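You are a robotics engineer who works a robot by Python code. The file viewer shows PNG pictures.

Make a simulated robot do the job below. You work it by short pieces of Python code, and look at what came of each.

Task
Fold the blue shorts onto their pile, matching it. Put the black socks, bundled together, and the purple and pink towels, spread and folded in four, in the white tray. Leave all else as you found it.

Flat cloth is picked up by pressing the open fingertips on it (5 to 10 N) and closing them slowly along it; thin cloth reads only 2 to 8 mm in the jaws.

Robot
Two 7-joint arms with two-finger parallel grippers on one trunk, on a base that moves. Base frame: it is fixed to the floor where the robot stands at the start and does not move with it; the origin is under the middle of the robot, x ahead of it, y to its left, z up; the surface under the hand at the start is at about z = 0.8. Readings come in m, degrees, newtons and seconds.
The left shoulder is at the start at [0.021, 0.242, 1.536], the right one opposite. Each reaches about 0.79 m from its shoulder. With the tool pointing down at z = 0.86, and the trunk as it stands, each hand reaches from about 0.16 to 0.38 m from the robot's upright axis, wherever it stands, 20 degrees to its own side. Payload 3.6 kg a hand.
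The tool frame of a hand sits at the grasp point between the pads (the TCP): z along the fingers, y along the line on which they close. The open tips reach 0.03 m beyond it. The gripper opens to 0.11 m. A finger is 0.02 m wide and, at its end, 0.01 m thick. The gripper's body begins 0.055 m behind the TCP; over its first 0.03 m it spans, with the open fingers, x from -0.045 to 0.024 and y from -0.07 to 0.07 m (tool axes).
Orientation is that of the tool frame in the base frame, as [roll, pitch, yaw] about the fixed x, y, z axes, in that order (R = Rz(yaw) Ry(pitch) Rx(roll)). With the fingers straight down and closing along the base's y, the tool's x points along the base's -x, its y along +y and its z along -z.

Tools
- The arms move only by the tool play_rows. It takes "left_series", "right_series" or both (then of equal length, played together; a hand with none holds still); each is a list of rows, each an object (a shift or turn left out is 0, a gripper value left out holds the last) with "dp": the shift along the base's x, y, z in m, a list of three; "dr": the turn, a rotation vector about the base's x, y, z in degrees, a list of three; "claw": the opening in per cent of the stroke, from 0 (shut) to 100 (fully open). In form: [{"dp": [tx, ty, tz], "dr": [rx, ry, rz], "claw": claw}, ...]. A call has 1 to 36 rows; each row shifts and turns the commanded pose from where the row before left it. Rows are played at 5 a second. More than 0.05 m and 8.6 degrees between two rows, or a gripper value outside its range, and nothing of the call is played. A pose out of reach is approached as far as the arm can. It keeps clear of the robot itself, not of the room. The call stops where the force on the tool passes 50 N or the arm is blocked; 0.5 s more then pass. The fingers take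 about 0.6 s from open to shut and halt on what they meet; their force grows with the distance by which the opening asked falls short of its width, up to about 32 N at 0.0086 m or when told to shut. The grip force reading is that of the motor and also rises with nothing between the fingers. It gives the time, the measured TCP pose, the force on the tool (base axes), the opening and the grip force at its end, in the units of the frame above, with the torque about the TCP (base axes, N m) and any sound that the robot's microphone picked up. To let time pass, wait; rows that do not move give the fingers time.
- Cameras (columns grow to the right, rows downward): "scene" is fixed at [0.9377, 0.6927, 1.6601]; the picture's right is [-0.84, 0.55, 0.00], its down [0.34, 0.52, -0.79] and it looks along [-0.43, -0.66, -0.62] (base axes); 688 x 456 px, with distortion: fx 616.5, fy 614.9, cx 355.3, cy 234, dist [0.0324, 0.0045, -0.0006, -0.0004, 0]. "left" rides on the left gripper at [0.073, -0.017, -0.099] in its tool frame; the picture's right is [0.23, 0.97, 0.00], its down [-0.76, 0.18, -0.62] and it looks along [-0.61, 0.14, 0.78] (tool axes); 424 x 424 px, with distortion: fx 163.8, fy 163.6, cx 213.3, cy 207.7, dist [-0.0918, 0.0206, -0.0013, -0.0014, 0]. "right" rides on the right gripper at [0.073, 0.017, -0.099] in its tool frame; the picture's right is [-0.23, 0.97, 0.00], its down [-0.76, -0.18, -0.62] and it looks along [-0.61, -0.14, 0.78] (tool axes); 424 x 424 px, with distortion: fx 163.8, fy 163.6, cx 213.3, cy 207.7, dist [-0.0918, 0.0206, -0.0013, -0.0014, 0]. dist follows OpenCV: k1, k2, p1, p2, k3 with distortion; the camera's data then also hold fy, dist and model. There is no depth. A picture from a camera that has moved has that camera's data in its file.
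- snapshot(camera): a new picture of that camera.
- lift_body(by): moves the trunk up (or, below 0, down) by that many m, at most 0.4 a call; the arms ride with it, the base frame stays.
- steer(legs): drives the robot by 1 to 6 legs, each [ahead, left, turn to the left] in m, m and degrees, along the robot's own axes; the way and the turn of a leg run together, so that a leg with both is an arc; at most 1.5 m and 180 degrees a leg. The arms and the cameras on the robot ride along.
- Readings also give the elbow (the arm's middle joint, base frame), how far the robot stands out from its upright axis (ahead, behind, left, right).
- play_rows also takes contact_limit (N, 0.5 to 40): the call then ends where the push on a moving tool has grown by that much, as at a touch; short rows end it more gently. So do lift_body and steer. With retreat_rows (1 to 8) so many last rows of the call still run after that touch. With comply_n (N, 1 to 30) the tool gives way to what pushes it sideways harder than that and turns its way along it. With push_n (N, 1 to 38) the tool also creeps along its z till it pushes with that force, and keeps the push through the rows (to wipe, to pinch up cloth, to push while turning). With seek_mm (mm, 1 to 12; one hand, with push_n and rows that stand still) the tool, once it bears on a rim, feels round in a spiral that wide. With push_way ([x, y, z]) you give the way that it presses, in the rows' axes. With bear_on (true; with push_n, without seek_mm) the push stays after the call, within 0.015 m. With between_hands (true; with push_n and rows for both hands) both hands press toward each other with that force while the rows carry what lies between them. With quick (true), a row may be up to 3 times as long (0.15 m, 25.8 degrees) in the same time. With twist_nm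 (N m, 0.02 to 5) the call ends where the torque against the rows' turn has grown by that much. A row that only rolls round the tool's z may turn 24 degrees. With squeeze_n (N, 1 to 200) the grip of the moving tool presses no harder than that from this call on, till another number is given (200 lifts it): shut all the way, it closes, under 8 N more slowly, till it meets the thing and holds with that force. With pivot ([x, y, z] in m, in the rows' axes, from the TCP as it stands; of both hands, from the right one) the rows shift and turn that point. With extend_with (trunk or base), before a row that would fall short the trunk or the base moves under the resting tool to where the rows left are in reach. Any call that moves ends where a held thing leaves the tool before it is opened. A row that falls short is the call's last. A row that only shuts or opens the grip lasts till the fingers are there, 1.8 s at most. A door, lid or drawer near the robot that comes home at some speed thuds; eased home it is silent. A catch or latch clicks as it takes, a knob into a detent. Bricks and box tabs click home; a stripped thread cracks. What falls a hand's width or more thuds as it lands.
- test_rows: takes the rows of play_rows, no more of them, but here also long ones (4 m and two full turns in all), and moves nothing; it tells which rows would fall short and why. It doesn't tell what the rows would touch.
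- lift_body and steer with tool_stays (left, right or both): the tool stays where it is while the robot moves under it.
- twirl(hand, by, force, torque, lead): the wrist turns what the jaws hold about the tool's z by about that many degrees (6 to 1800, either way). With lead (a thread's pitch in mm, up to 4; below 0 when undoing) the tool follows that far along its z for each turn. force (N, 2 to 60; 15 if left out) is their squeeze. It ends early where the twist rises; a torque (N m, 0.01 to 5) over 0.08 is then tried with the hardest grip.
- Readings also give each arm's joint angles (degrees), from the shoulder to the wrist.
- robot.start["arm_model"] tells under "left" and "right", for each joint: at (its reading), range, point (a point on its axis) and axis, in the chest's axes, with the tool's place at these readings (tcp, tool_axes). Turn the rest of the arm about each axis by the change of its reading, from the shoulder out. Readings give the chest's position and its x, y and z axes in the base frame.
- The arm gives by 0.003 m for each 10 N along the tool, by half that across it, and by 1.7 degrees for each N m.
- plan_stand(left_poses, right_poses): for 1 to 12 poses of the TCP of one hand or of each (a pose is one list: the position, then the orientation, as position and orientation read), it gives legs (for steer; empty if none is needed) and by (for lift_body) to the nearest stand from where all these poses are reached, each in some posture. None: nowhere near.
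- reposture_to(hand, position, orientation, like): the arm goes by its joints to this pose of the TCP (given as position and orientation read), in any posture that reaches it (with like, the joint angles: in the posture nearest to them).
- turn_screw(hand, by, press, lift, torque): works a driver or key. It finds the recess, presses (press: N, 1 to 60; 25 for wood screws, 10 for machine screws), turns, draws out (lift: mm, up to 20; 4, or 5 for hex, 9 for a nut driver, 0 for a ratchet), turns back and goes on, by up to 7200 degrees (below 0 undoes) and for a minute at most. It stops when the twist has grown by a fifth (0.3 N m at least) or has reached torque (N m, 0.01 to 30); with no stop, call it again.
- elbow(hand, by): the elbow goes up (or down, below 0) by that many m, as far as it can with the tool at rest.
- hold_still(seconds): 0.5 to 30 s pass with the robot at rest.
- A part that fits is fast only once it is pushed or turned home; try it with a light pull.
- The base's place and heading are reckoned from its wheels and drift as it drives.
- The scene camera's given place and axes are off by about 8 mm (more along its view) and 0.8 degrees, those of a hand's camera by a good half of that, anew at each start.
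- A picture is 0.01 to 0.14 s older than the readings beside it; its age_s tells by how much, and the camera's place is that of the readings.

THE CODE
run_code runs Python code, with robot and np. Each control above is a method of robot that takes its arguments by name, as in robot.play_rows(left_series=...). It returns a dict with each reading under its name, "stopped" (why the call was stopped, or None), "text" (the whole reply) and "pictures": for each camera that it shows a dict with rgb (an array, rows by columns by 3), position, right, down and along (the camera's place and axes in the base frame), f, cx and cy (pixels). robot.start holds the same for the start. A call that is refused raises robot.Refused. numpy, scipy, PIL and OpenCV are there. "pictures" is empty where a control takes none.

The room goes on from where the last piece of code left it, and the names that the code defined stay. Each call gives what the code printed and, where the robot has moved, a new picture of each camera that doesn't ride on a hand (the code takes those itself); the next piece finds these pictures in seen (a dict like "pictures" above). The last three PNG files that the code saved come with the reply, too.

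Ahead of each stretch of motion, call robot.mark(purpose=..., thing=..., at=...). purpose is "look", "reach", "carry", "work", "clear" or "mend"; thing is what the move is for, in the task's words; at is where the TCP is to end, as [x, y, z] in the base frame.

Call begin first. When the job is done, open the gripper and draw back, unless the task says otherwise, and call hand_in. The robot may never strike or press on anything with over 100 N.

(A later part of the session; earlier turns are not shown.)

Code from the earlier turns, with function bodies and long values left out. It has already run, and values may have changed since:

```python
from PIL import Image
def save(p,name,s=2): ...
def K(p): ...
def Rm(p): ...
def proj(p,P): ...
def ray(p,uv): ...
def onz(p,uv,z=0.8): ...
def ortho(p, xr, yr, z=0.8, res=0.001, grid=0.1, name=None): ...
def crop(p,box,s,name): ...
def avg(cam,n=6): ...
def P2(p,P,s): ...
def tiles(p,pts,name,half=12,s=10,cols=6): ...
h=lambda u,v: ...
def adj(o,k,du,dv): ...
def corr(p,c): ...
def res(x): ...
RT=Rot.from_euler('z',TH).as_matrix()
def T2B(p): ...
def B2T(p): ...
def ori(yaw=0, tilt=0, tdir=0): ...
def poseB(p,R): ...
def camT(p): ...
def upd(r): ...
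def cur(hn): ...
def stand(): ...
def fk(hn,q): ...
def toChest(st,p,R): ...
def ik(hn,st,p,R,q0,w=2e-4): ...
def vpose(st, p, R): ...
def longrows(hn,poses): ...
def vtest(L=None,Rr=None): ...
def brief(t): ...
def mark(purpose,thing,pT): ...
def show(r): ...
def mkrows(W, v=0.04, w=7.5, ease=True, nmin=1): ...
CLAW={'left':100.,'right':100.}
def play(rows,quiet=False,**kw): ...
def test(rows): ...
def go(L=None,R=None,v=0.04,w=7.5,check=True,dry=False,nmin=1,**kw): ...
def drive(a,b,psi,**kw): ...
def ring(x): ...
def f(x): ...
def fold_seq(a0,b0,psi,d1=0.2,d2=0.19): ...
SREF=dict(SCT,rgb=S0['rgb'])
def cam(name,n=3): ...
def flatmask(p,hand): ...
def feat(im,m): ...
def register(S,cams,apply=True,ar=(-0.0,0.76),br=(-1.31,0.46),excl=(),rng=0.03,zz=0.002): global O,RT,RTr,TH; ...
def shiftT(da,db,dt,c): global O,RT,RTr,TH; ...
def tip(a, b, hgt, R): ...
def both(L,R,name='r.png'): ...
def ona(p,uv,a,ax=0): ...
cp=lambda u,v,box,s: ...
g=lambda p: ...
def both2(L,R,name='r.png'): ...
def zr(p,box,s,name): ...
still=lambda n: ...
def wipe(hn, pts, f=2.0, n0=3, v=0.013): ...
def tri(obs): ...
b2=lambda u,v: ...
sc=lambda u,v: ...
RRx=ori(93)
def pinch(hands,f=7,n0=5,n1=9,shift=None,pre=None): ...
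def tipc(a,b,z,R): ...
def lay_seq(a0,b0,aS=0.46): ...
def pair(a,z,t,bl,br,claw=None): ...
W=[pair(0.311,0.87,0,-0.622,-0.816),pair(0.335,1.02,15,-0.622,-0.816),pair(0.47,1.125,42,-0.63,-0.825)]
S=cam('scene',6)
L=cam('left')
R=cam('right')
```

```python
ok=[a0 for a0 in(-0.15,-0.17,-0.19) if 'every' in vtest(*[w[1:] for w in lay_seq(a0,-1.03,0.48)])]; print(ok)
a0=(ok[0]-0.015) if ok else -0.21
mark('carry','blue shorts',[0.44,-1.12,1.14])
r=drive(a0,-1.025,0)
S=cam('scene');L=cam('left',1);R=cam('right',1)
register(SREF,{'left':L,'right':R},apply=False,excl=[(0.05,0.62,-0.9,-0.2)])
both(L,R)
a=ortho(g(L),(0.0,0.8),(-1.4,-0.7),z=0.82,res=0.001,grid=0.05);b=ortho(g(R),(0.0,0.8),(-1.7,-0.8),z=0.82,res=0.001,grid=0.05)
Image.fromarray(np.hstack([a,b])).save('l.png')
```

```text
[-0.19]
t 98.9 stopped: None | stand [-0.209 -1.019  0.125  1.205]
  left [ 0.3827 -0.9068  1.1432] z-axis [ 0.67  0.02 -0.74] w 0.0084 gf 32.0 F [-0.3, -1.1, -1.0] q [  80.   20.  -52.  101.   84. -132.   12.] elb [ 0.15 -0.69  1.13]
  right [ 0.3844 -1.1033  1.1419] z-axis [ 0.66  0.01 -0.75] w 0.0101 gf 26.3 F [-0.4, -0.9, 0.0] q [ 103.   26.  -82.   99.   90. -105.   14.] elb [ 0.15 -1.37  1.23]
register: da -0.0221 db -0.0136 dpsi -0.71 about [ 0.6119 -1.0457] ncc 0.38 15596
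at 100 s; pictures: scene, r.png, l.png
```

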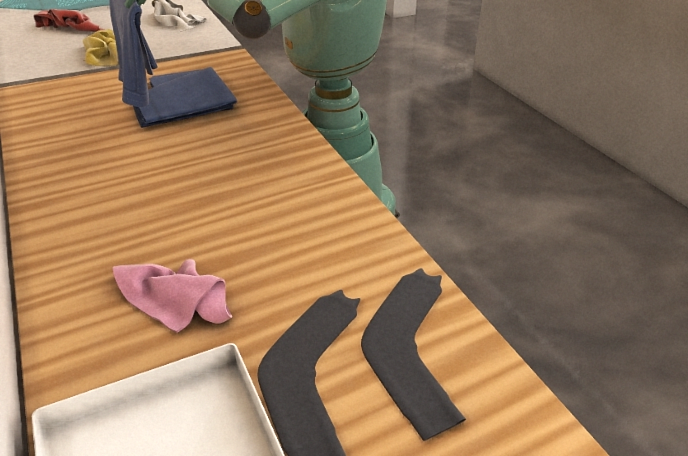

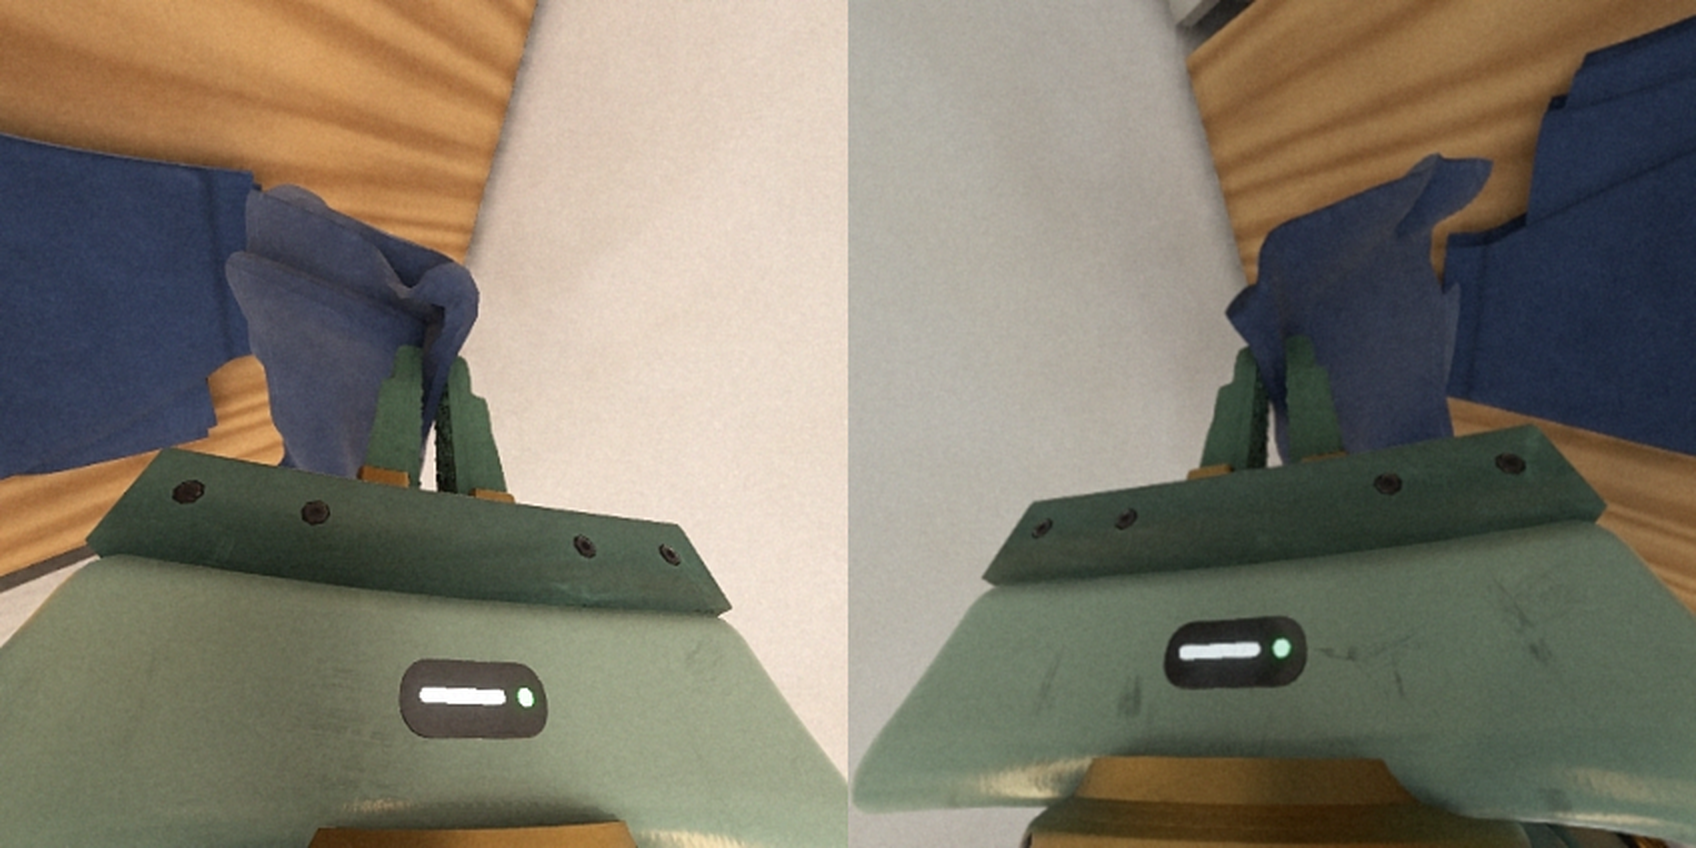

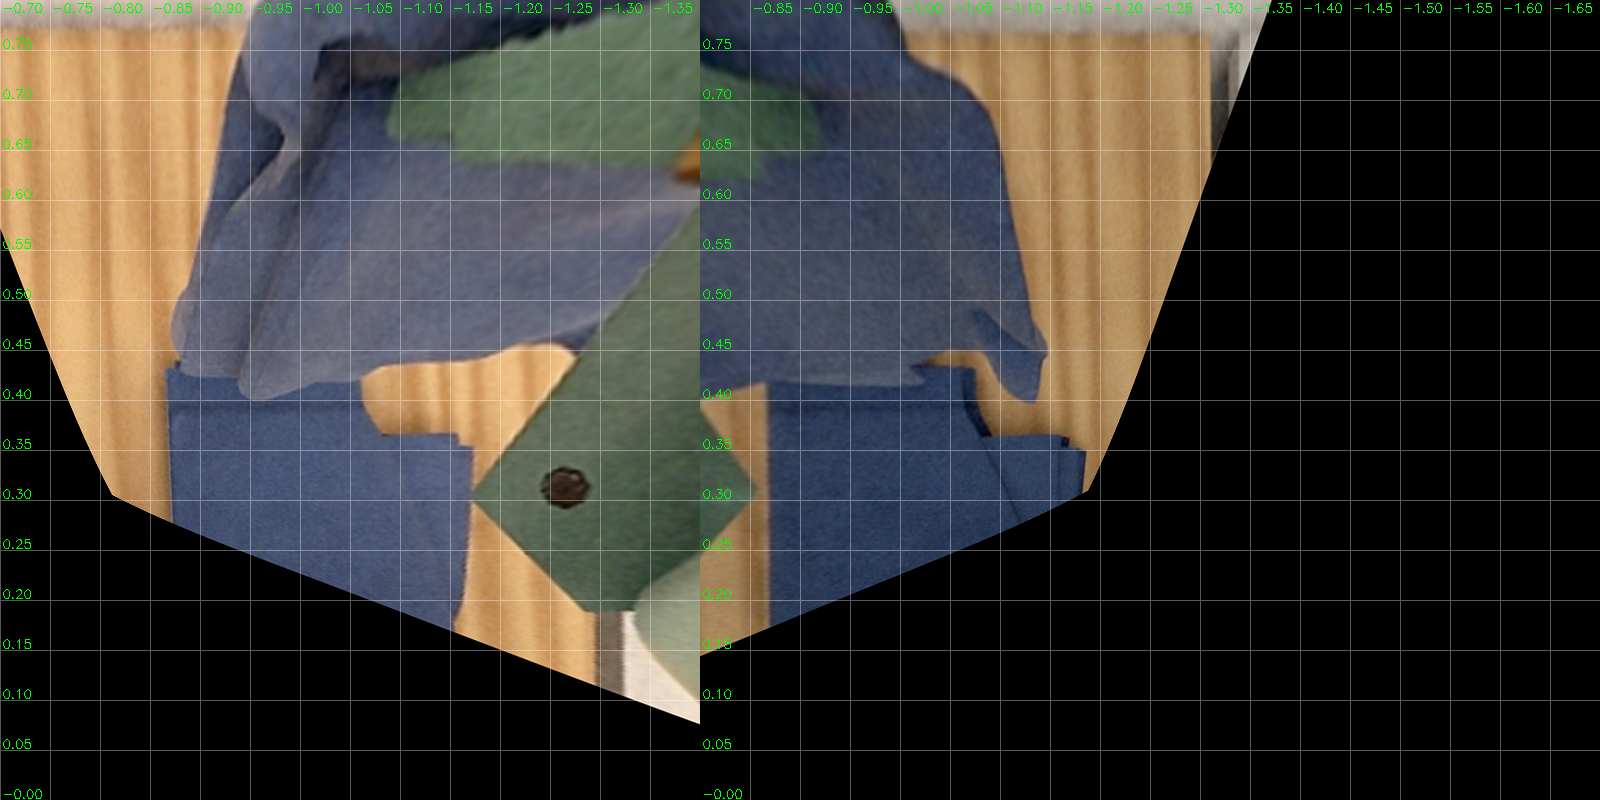

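```python
shiftT(-0.004,-0.011,0,np.array([0.3,-1.0]))
bl,br=-0.934,-1.129
W=[pair(0.47,1.105,46,bl,br),pair(0.455,1.055,50,bl,br),pair(0.40,0.995,54,bl,br),pair(0.315,0.922,56,bl,br),pair(0.245,0.872,56,bl,br),pair(0.2,0.85,54,bl,br)]
mark('carry','blue shorts',W[-1][1][0])
go(L=[w[0] for w in W],R=[w[1] for w in W],v=0.018,w=4)
S=cam('scene',6);L=cam('left');R=cam('right');both(g(L),g(R));crop(g(S),(100,30,300,160),7.5,'s.png')
ortho(g(S),(0.1,0.5),(-1.25,-0.82),z=0.83,res=0.0005,grid=0.05,name='l.png');
```

```text
t 105.6 stopped: None | stand [-0.211 -1.028  0.125  1.205]
  left [ 0.1761 -0.9322  0.8673] z-axis [ 0.81  0.   -0.59] w 0.0081 gf 32.3 F [1.3, -0.6, 0.1] q [  32.   31.  -78.  128.   14. -112.   25.] elb [-0.02 -0.65  0.95]
  right [ 0.1759 -1.1265  0.8676] z-axis [ 0.81  0.   -0.58] w 0.0099 gf 26.1 F [0.3, -0.8, 1.1] q [  56.   32. -102.  129.   29. -121.   50.] elb [ 0.06 -1.41  1.01]
  >> ["left joints allow a turn about the tool's z of: [270.0, -180.0]", "right joints allow a turn about the tool's z of: [210.0, -270.0]"]
at 106 s; pictures: scene, r.png, s.png, l.png
```

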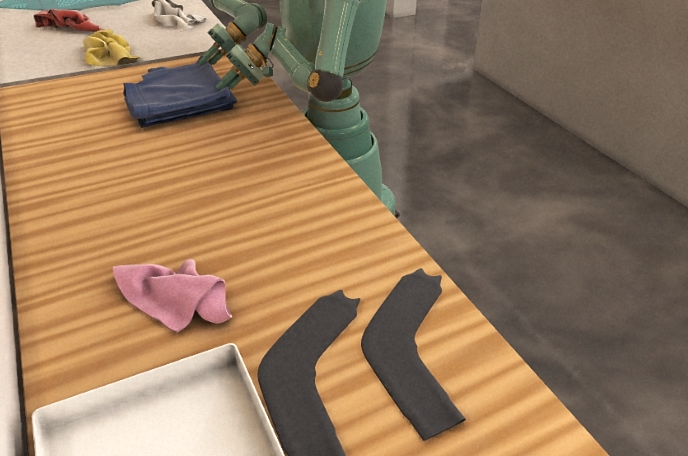

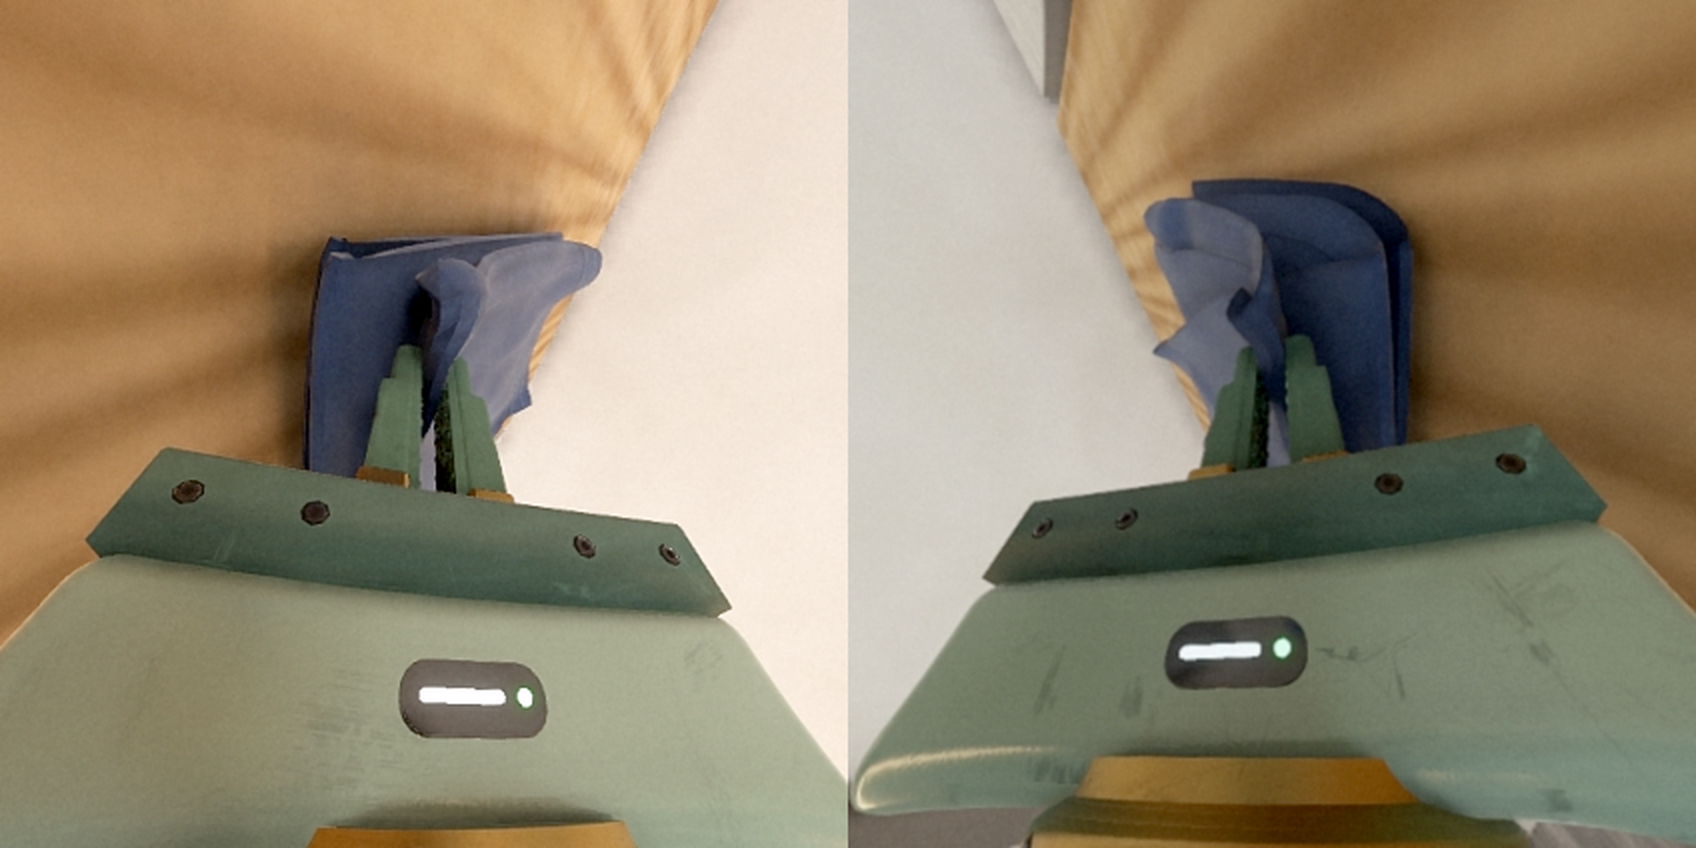

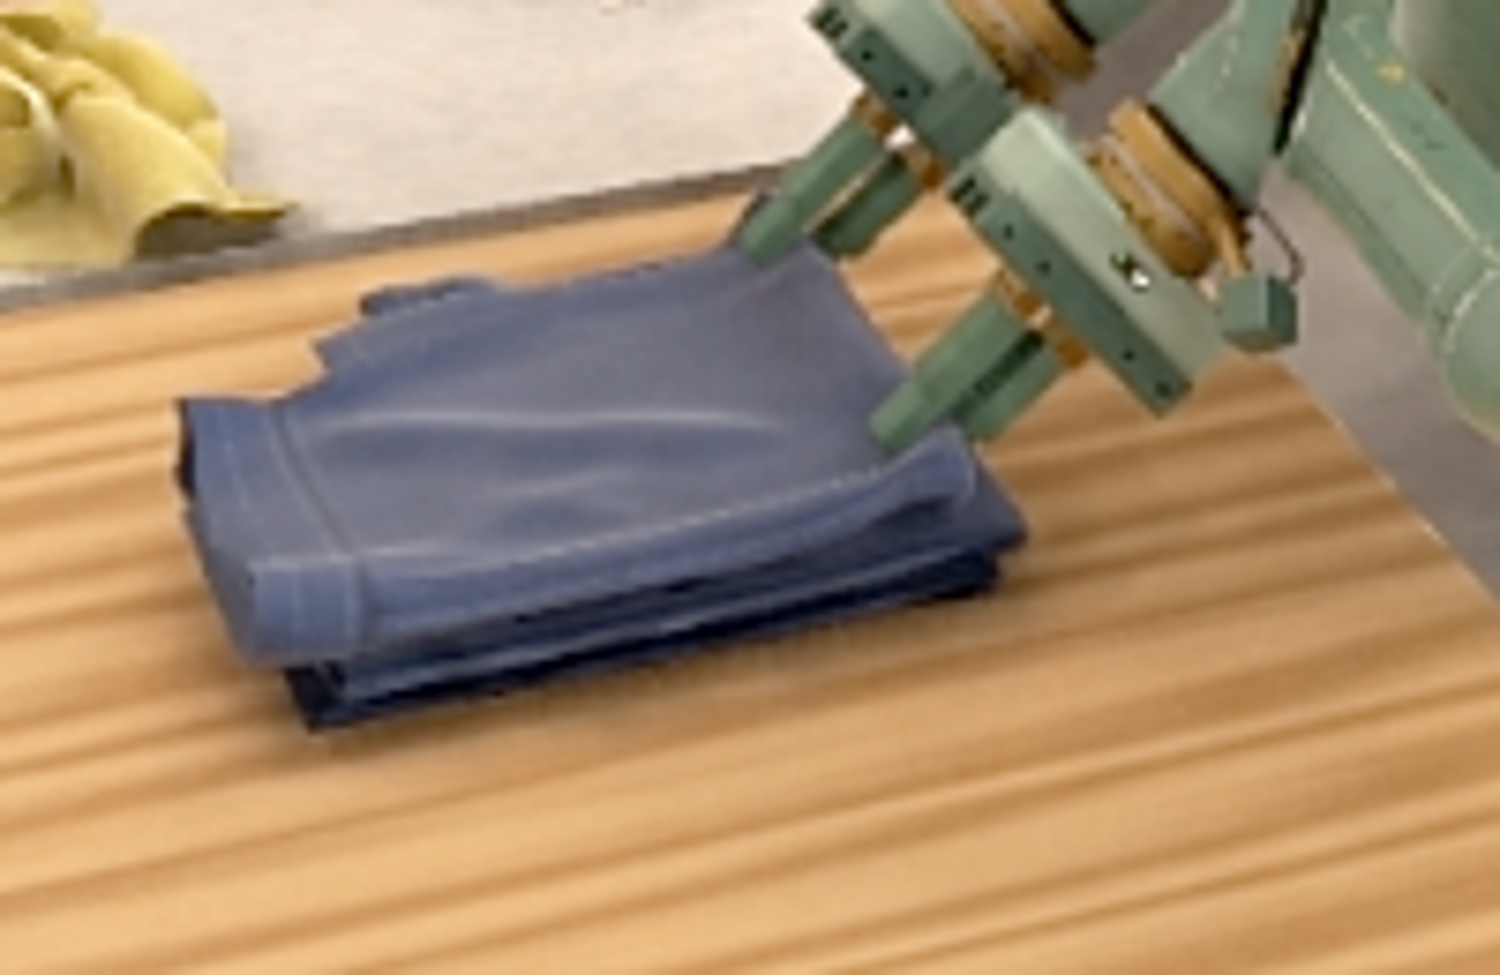

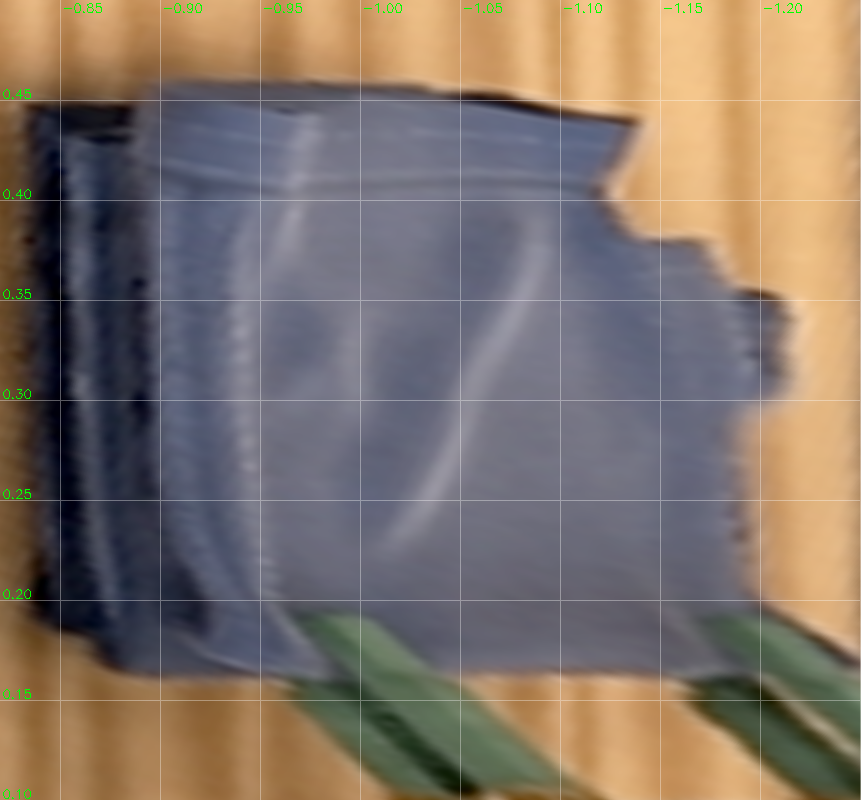

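```python
s7=lambda u,v:cp(u,v,(100,30),7.5); hb=lambda u,v:h(u%848,v)
print('waist crease',tri([(S,s7(250,610)),(L,hb(598,252))]))
print('waist corner',tri([(S,s7(190,400)),(L,hb(532,405)),(R,hb(1153,350))]))
print('crotch end',tri([(S,s7(965,500)),(L,hb(425,265))]))
zr(L,(140,100,320,240),8,'l.png'); zr(R,(130,75,300,235),8,'r.png')
a=ortho(g(L),(0.1,0.55),(-1.2,-0.8),z=0.835,res=0.0006,grid=0.05);b=ortho(g(R),(0.1,0.55),(-1.25,-0.85),z=0.83,res=0.0006,grid=0.05)
Image.fromarray(np.hstack([a,b])).save('s.png')
```

```text
waist crease (array([ 0.454 , -0.8822,  0.857 ]), [0.0002, 0.0002])
waist corner (array([ 0.4452, -1.0602,  0.8643]), [0.0033, 0.0048, 0.0043])
crotch end (array([ 0.185 , -0.8858,  0.8452]), [0.0003, 0.0003])
at 106 s; pictures: l.png, r.png, s.png
```

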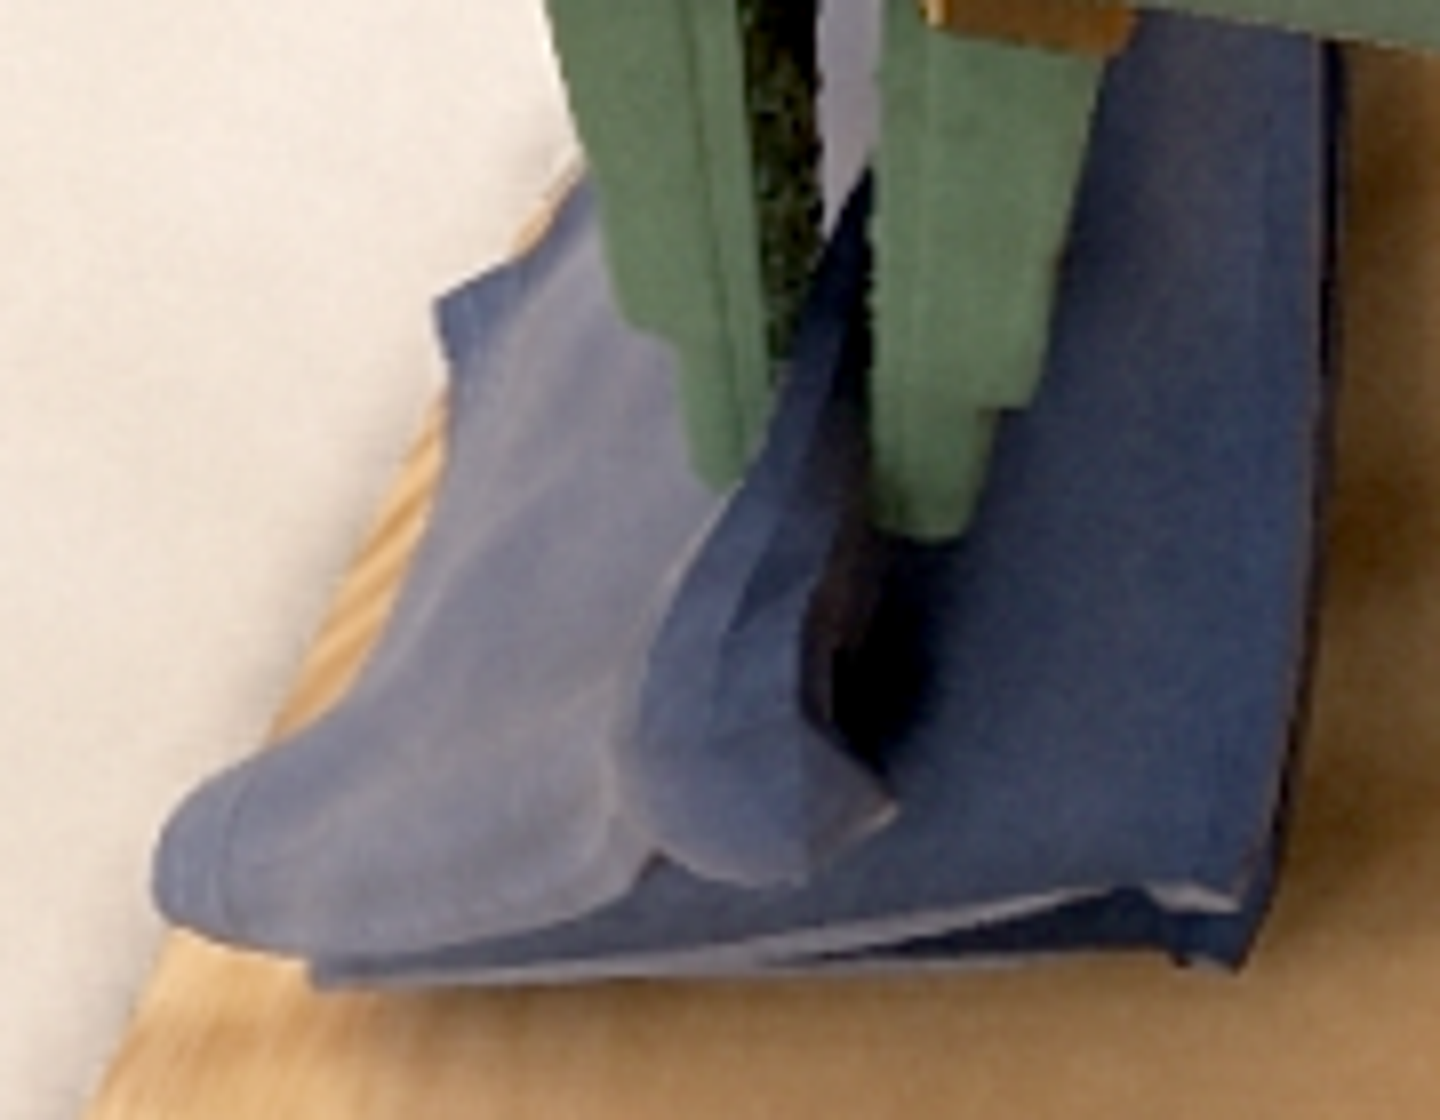

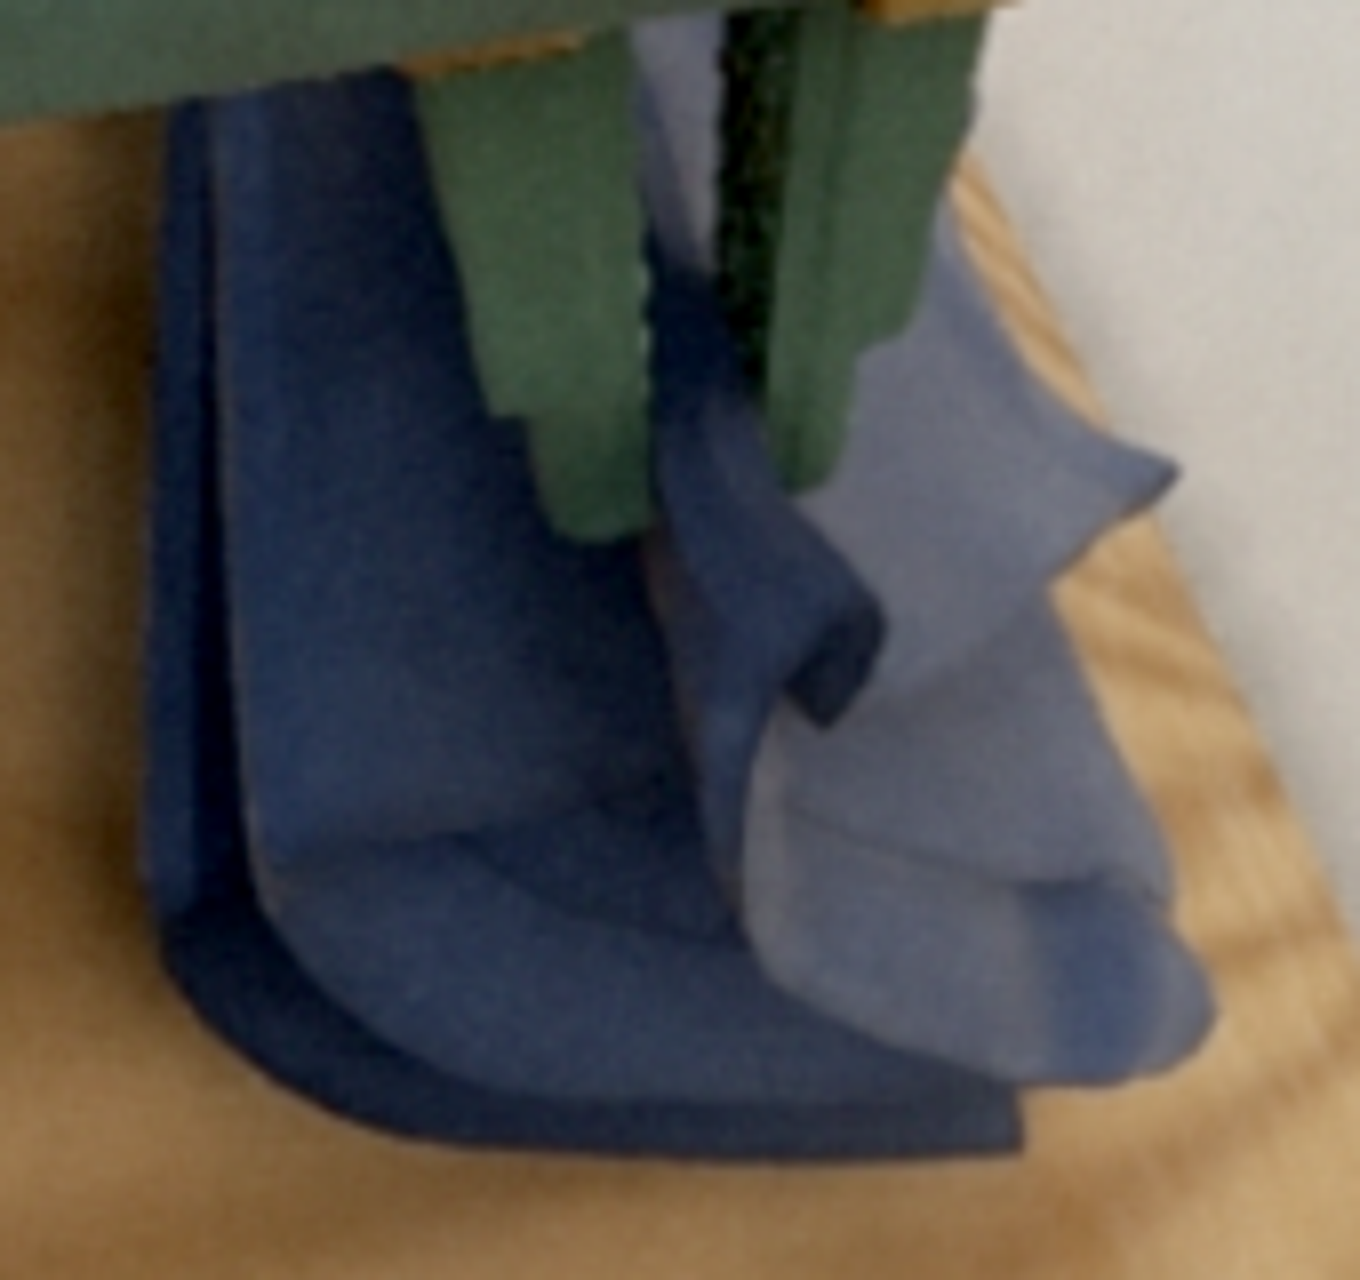

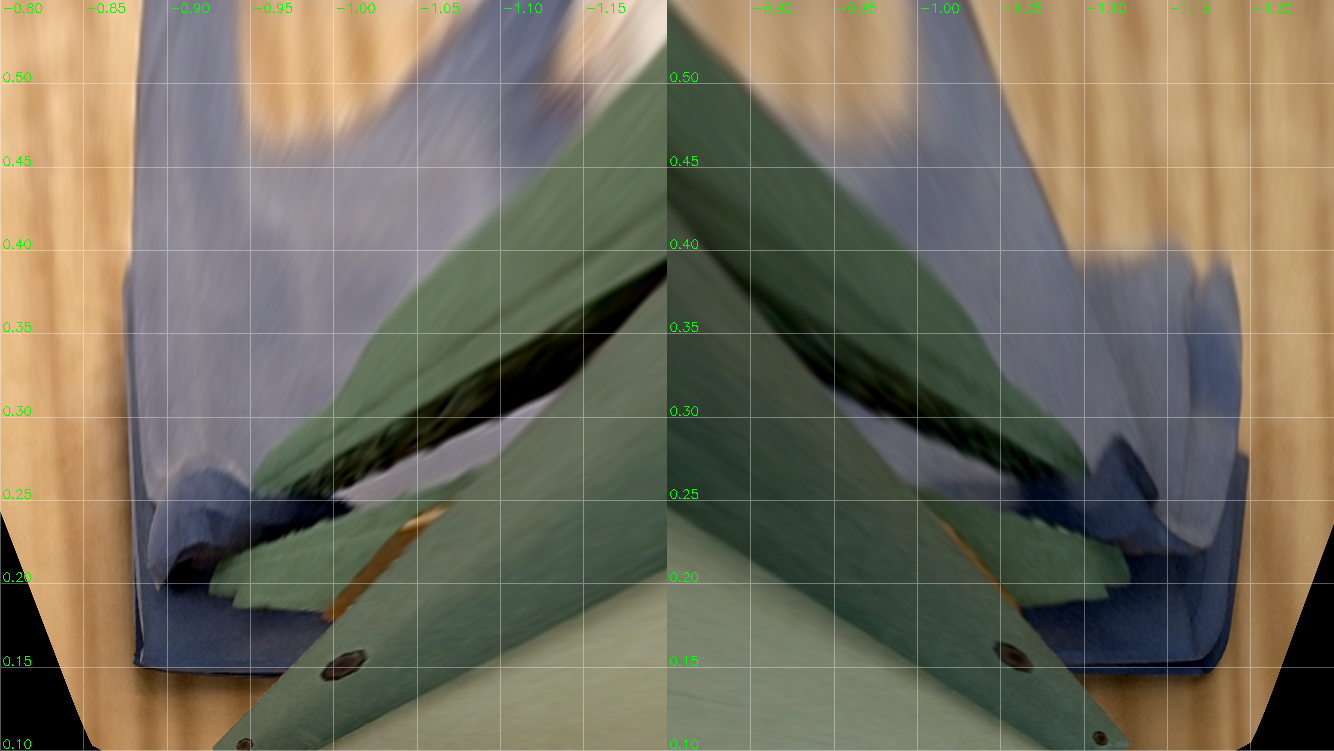

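```python
W=[pair(0.177,0.845,54,bl+0.001,br+0.001)]
mark('carry','blue shorts',W[-1][1][0])
go(L=[w[0] for w in W],R=[w[1] for w in W],v=0.012,w=4,quiet=True)
CLAW['left']=CLAW['right']=10
W=[pair(0.176,0.848,54,bl,br,32),pair(0.168,0.855,54,bl,br,34),pair(0.14,0.885,48,bl,br,34),pair(0.19,0.97,20,bl+0.01,br-0.01,40)]
mark('clear','blue shorts',W[-1][1][0])
play({'left_series':[{'claw':28,'dp':[0,0,0.001]},{'dp':[0,0,0.001]}],'right_series':[{'claw':28,'dp':[0,0,0.001]},{'dp':[0,0,0.001]}]},quiet=True)
go(L=[w[0] for w in W[1:]],R=[w[1] for w in W[1:]],v=0.022,w=6)
S=cam('scene',6);L=cam('left');R=cam('right');both(g(L),g(R));crop(g(S),(100,30,300,160),7.5,'s.png')
a=ortho(g(L),(0.1,0.55),(-1.25,-0.8),z=0.835,res=0.0006,grid=0.05);b=ortho(g(R),(0.1,0.55),(-1.25,-0.8),z=0.835,res=0.0006,grid=0.05)
Image.fromarray(np.hstack([a,b])).save('l.png')
```

```text
Traceback (most recent call last):
  File "code46", line 9, in <module>
    go(L=[w[0] for w in W[1:]],R=[w[1] for w in W[1:]],v=0.022,w=6)
    ~~^^^^^^^^^^^^^^^^^^^^^^^^^^^^^^^^^^^^^^^^^^^^^^^^^^^^^^^^^^^^^
  File "code15", line 57, in go
    if 'every row' not in t: raise Exception('not played: '+t)
                             ^^^^^^^^^^^^^^^^^^^^^^^^^^^^^^^^^
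Exception: not played: left hand would fall short: row 1, 2, 3, 4 (row 1: the arm would meet the robot's body; short by 0.006 m and 0.0 degrees; another posture of the arm reaches the last pose; with extend_with the robot looks for a place from which the rows are in reach)
right hand would fall short: row 2, 3, 4 (row 2: the arm would meet the robot's body; short by 0.023 m and 3.0 degrees; another posture of the arm reaches the last pose; with extend_with the robot looks for a place from which the rows are in reach)
at 108 s; pictures: scene
```

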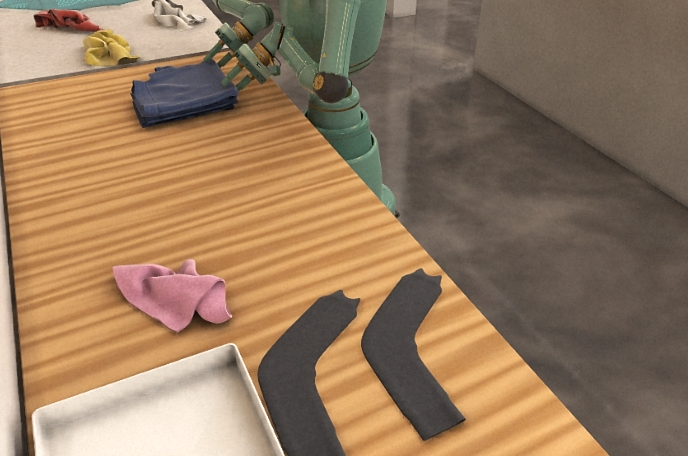

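```python
W=[pair(0.165,0.862,46,bl,br,36),pair(0.153,0.895,32,bl,br,38),pair(0.20,0.98,10,bl+0.01,br-0.01,45)]
mark('clear','blue shorts',W[-1][1][0])
go(L=[w[0] for w in W],R=[w[1] for w in W],v=0.022,w=6)
S=cam('scene',6);L=cam('left');R=cam('right');both(g(L),g(R));crop(g(S),(100,30,300,160),7.5,'s.png')
a=ortho(g(L),(0.1,0.55),(-1.25,-0.8),z=0.835,res=0.0006,grid=0.05);b=ortho(g(R),(0.1,0.55),(-1.25,-0.8),z=0.835,res=0.0006,grid=0.05)
Image.fromarray(np.hstack([a,b])).save('l.png')
```

```text
t 112.1 stopped: None | stand [-0.211 -1.028  0.125  1.206]
  left [ 0.1943 -0.924   1.0076] z-axis [ 0.17 -0.   -0.99] w 0.0493 gf 0.0 F [-0.3, -0.3, 0.1] q [  82.   32.  -74.  123.  118. -128.   42.] elb [ 0.12 -0.64  1.13]
  right [ 0.195  -1.139   1.0099] z-axis [ 0.17  0.   -0.98] w 0.0505 gf 0.1 F [0.1, -0.4, 0.0] q [  76.   32.  -68.  124.  121. -136.   46.] elb [ 0.12 -1.41  1.11]
  >> ["left joints allow a turn about the tool's z of: [230.0, -140.0]", "right joints allow a turn about the tool's z of: [140.0, -230.0]"]
at 112 s; pictures: scene, r.png, s.png, l.png
```

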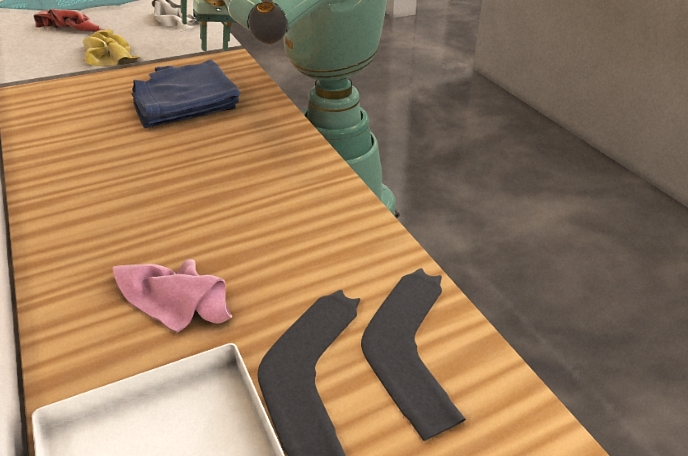

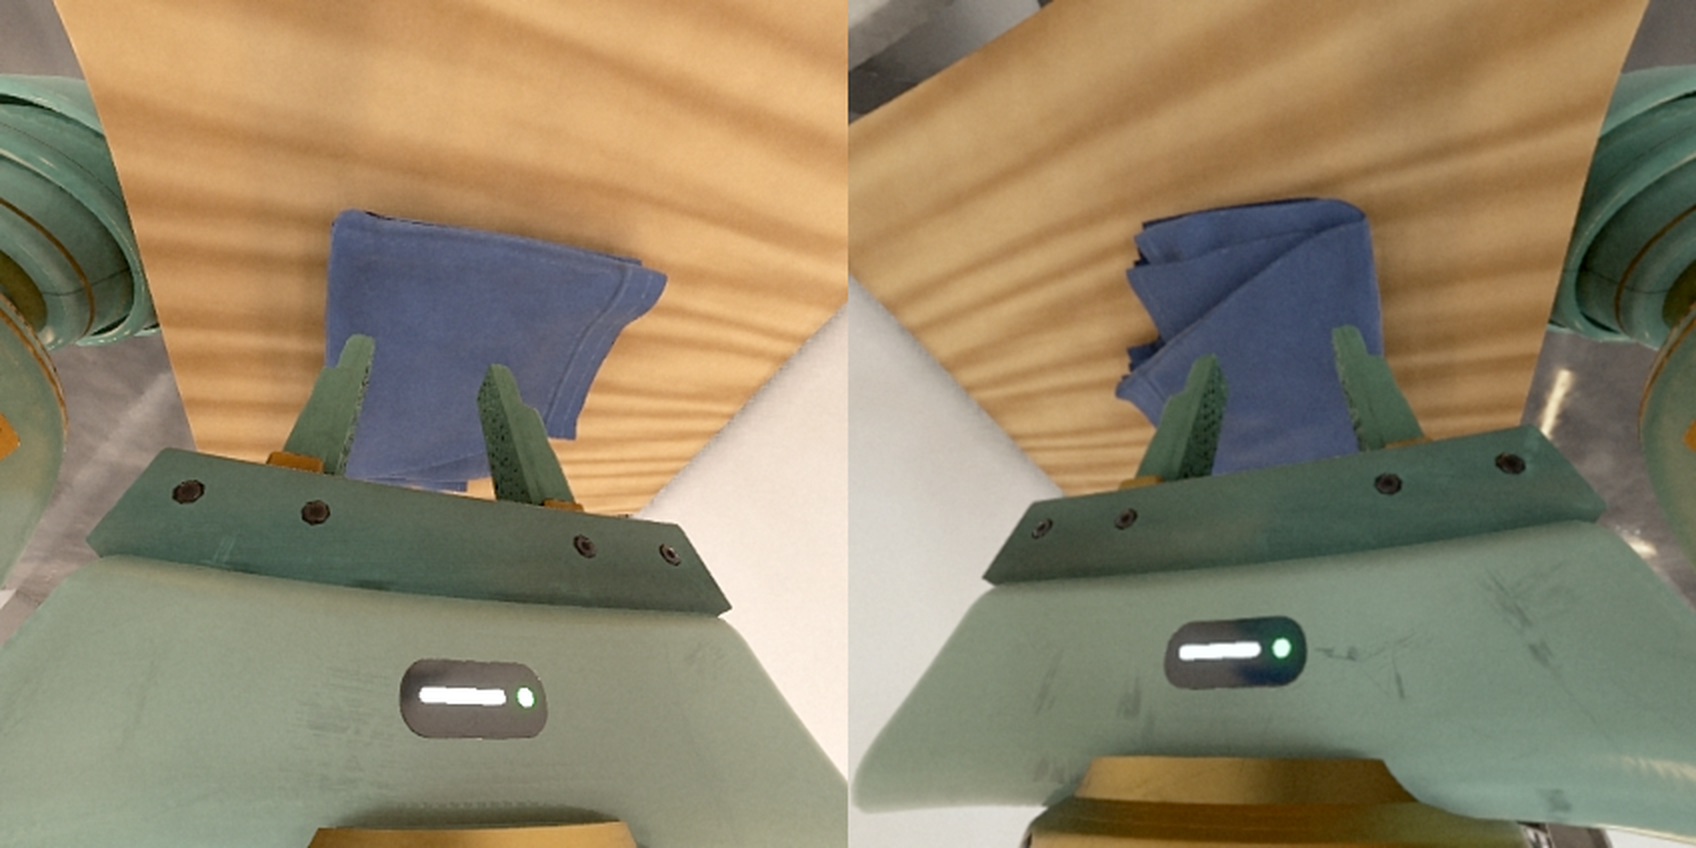

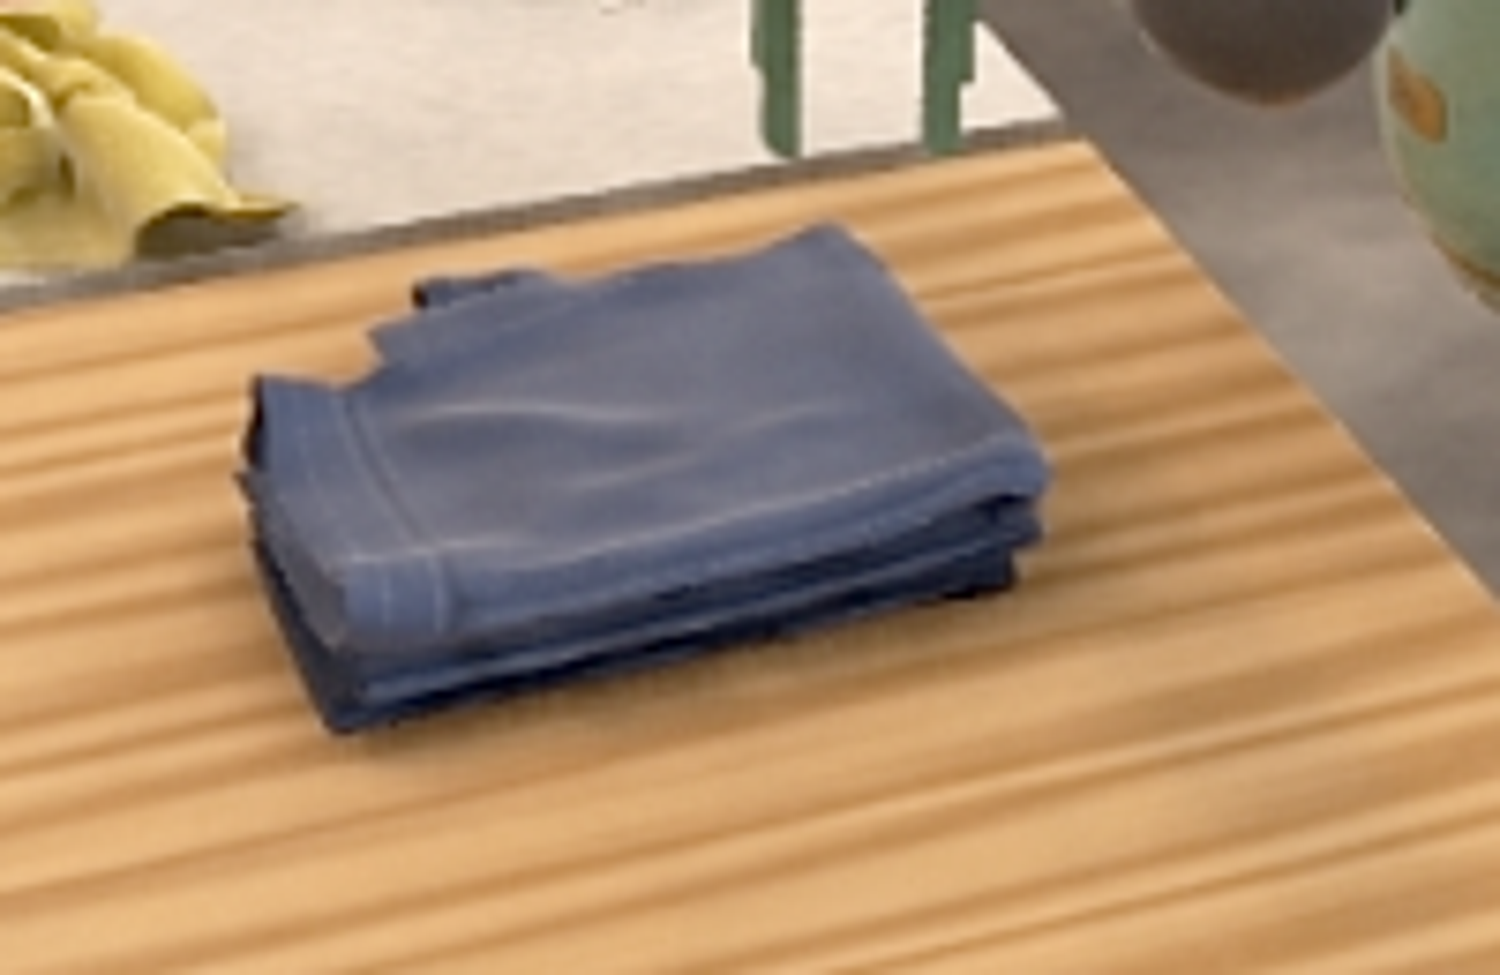

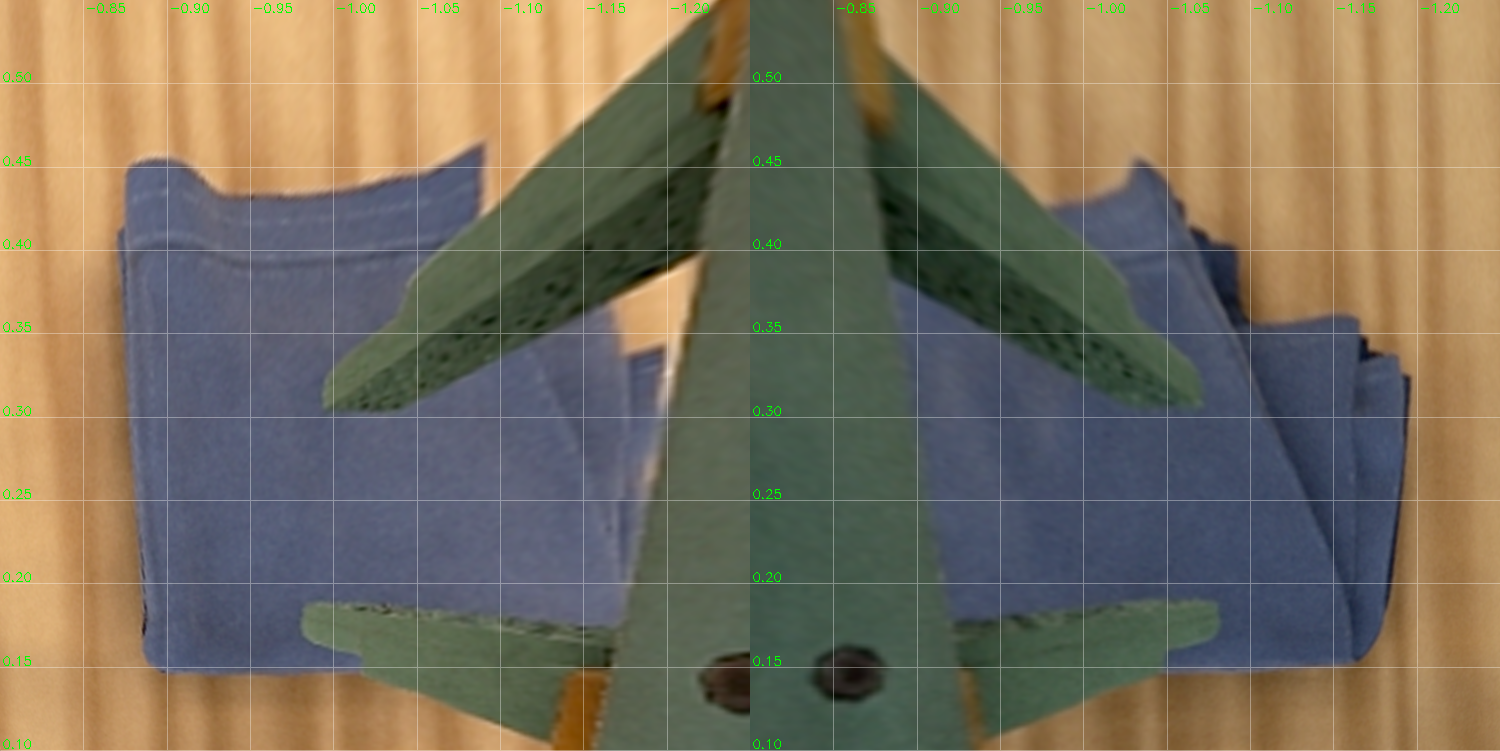

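```python
RLp=ori(-85,22,-55);RRp=ori(85,18,55)
Lw=[(tipc(0.36,-0.905,0.915,RLp),RLp,40),(tipc(0.382,-0.903,0.872,RLp),RLp,40),(tipc(0.382,-0.903,0.846,RLp),RLp,40)]
Rw=[(tipc(0.36,-1.06,0.915,RRp),RRp,40),(tipc(0.378,-1.058,0.872,RRp),RRp,40),(tipc(0.378,-1.058,0.846,RRp),RRp,40)]
mark('work','blue shorts',Lw[-1][0])
go(L=Lw,R=Rw,v=0.03,w=6,quiet=True)
play({'left_series':still(5),'right_series':still(5)},push_n=6,push_way=[0,0,-1])
pl,Rl=cur('left');pr,Rr_=cur('right')
RLk=ori(-80,55,-80)
Lw=[(pl+[0,0,0.05],Rl,None),([0.36,-0.95,1.17],RLk,60)]
Rw=[(pr+[0,0,0.05],Rr_,None),([0.17,-1.16,0.96],ori(40,5,0),60)]
mark('look','purple towel',Lw[-1][0])
go(L=Lw,R=Rw)
S=cam('scene',6);L=cam('left',6);R=cam('right');save(L,'l.png',3);crop(g(S),(100,30,300,160),7.5,'s.png');save(R,'r.png')
```

```text
t 115.6 stopped: None | stand [-0.211 -1.028  0.125  1.205]
  left [ 0.3754 -0.8936  0.8731] z-axis [ 0.21 -0.31 -0.93] w 0.0432 gf 0.2 F [0.6, -0.4, 5.8] q [ 56.  23. -48.  77.  83. -94. -21.] elb [ 0.09 -0.68  1.02]
  right [ 0.3724 -1.0654  0.8725] z-axis [ 0.18  0.25 -0.95] w 0.0444 gf 0.1 F [-0.6, -0.6, 5.2] q [  58.    7.  -47.   68.   75. -102.  -13.] elb [ 0.11 -1.28  1.02]
  >> ["left joints allow a turn about the tool's z of: [150.0, -220.0]", "right joints allow a turn about the tool's z of: [200.0, -160.0]"]
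t 118.3 stopped: None | stand [-0.211 -1.028  0.125  1.205]
  left [ 0.3598 -0.9502  1.1683] z-axis [ 0.14 -0.8  -0.58] w 0.0664 gf 0.1 F [-0.1, -0.6, 0.1] q [  74.   24.  -35.   84.  122. -101.   -1.] elb [ 0.13 -0.67  1.11]
  right [ 0.1696 -1.1604  0.9581] z-axis [ 0.09 -0.   -1.  ] w 0.0664 gf 0.1 F [0.2, -0.3, 0.1] q [  66.   36.  -66.  127.  117. -136.   92.] elb [ 0.09 -1.43  1.07]
  >> ["left joints allow a turn about the tool's z of: [200.0, -210.0]", "right joints allow a turn about the tool's z of: [90.0, -280.0]"]
at 118 s; pictures: scene, l.png, s.png, r.png
```

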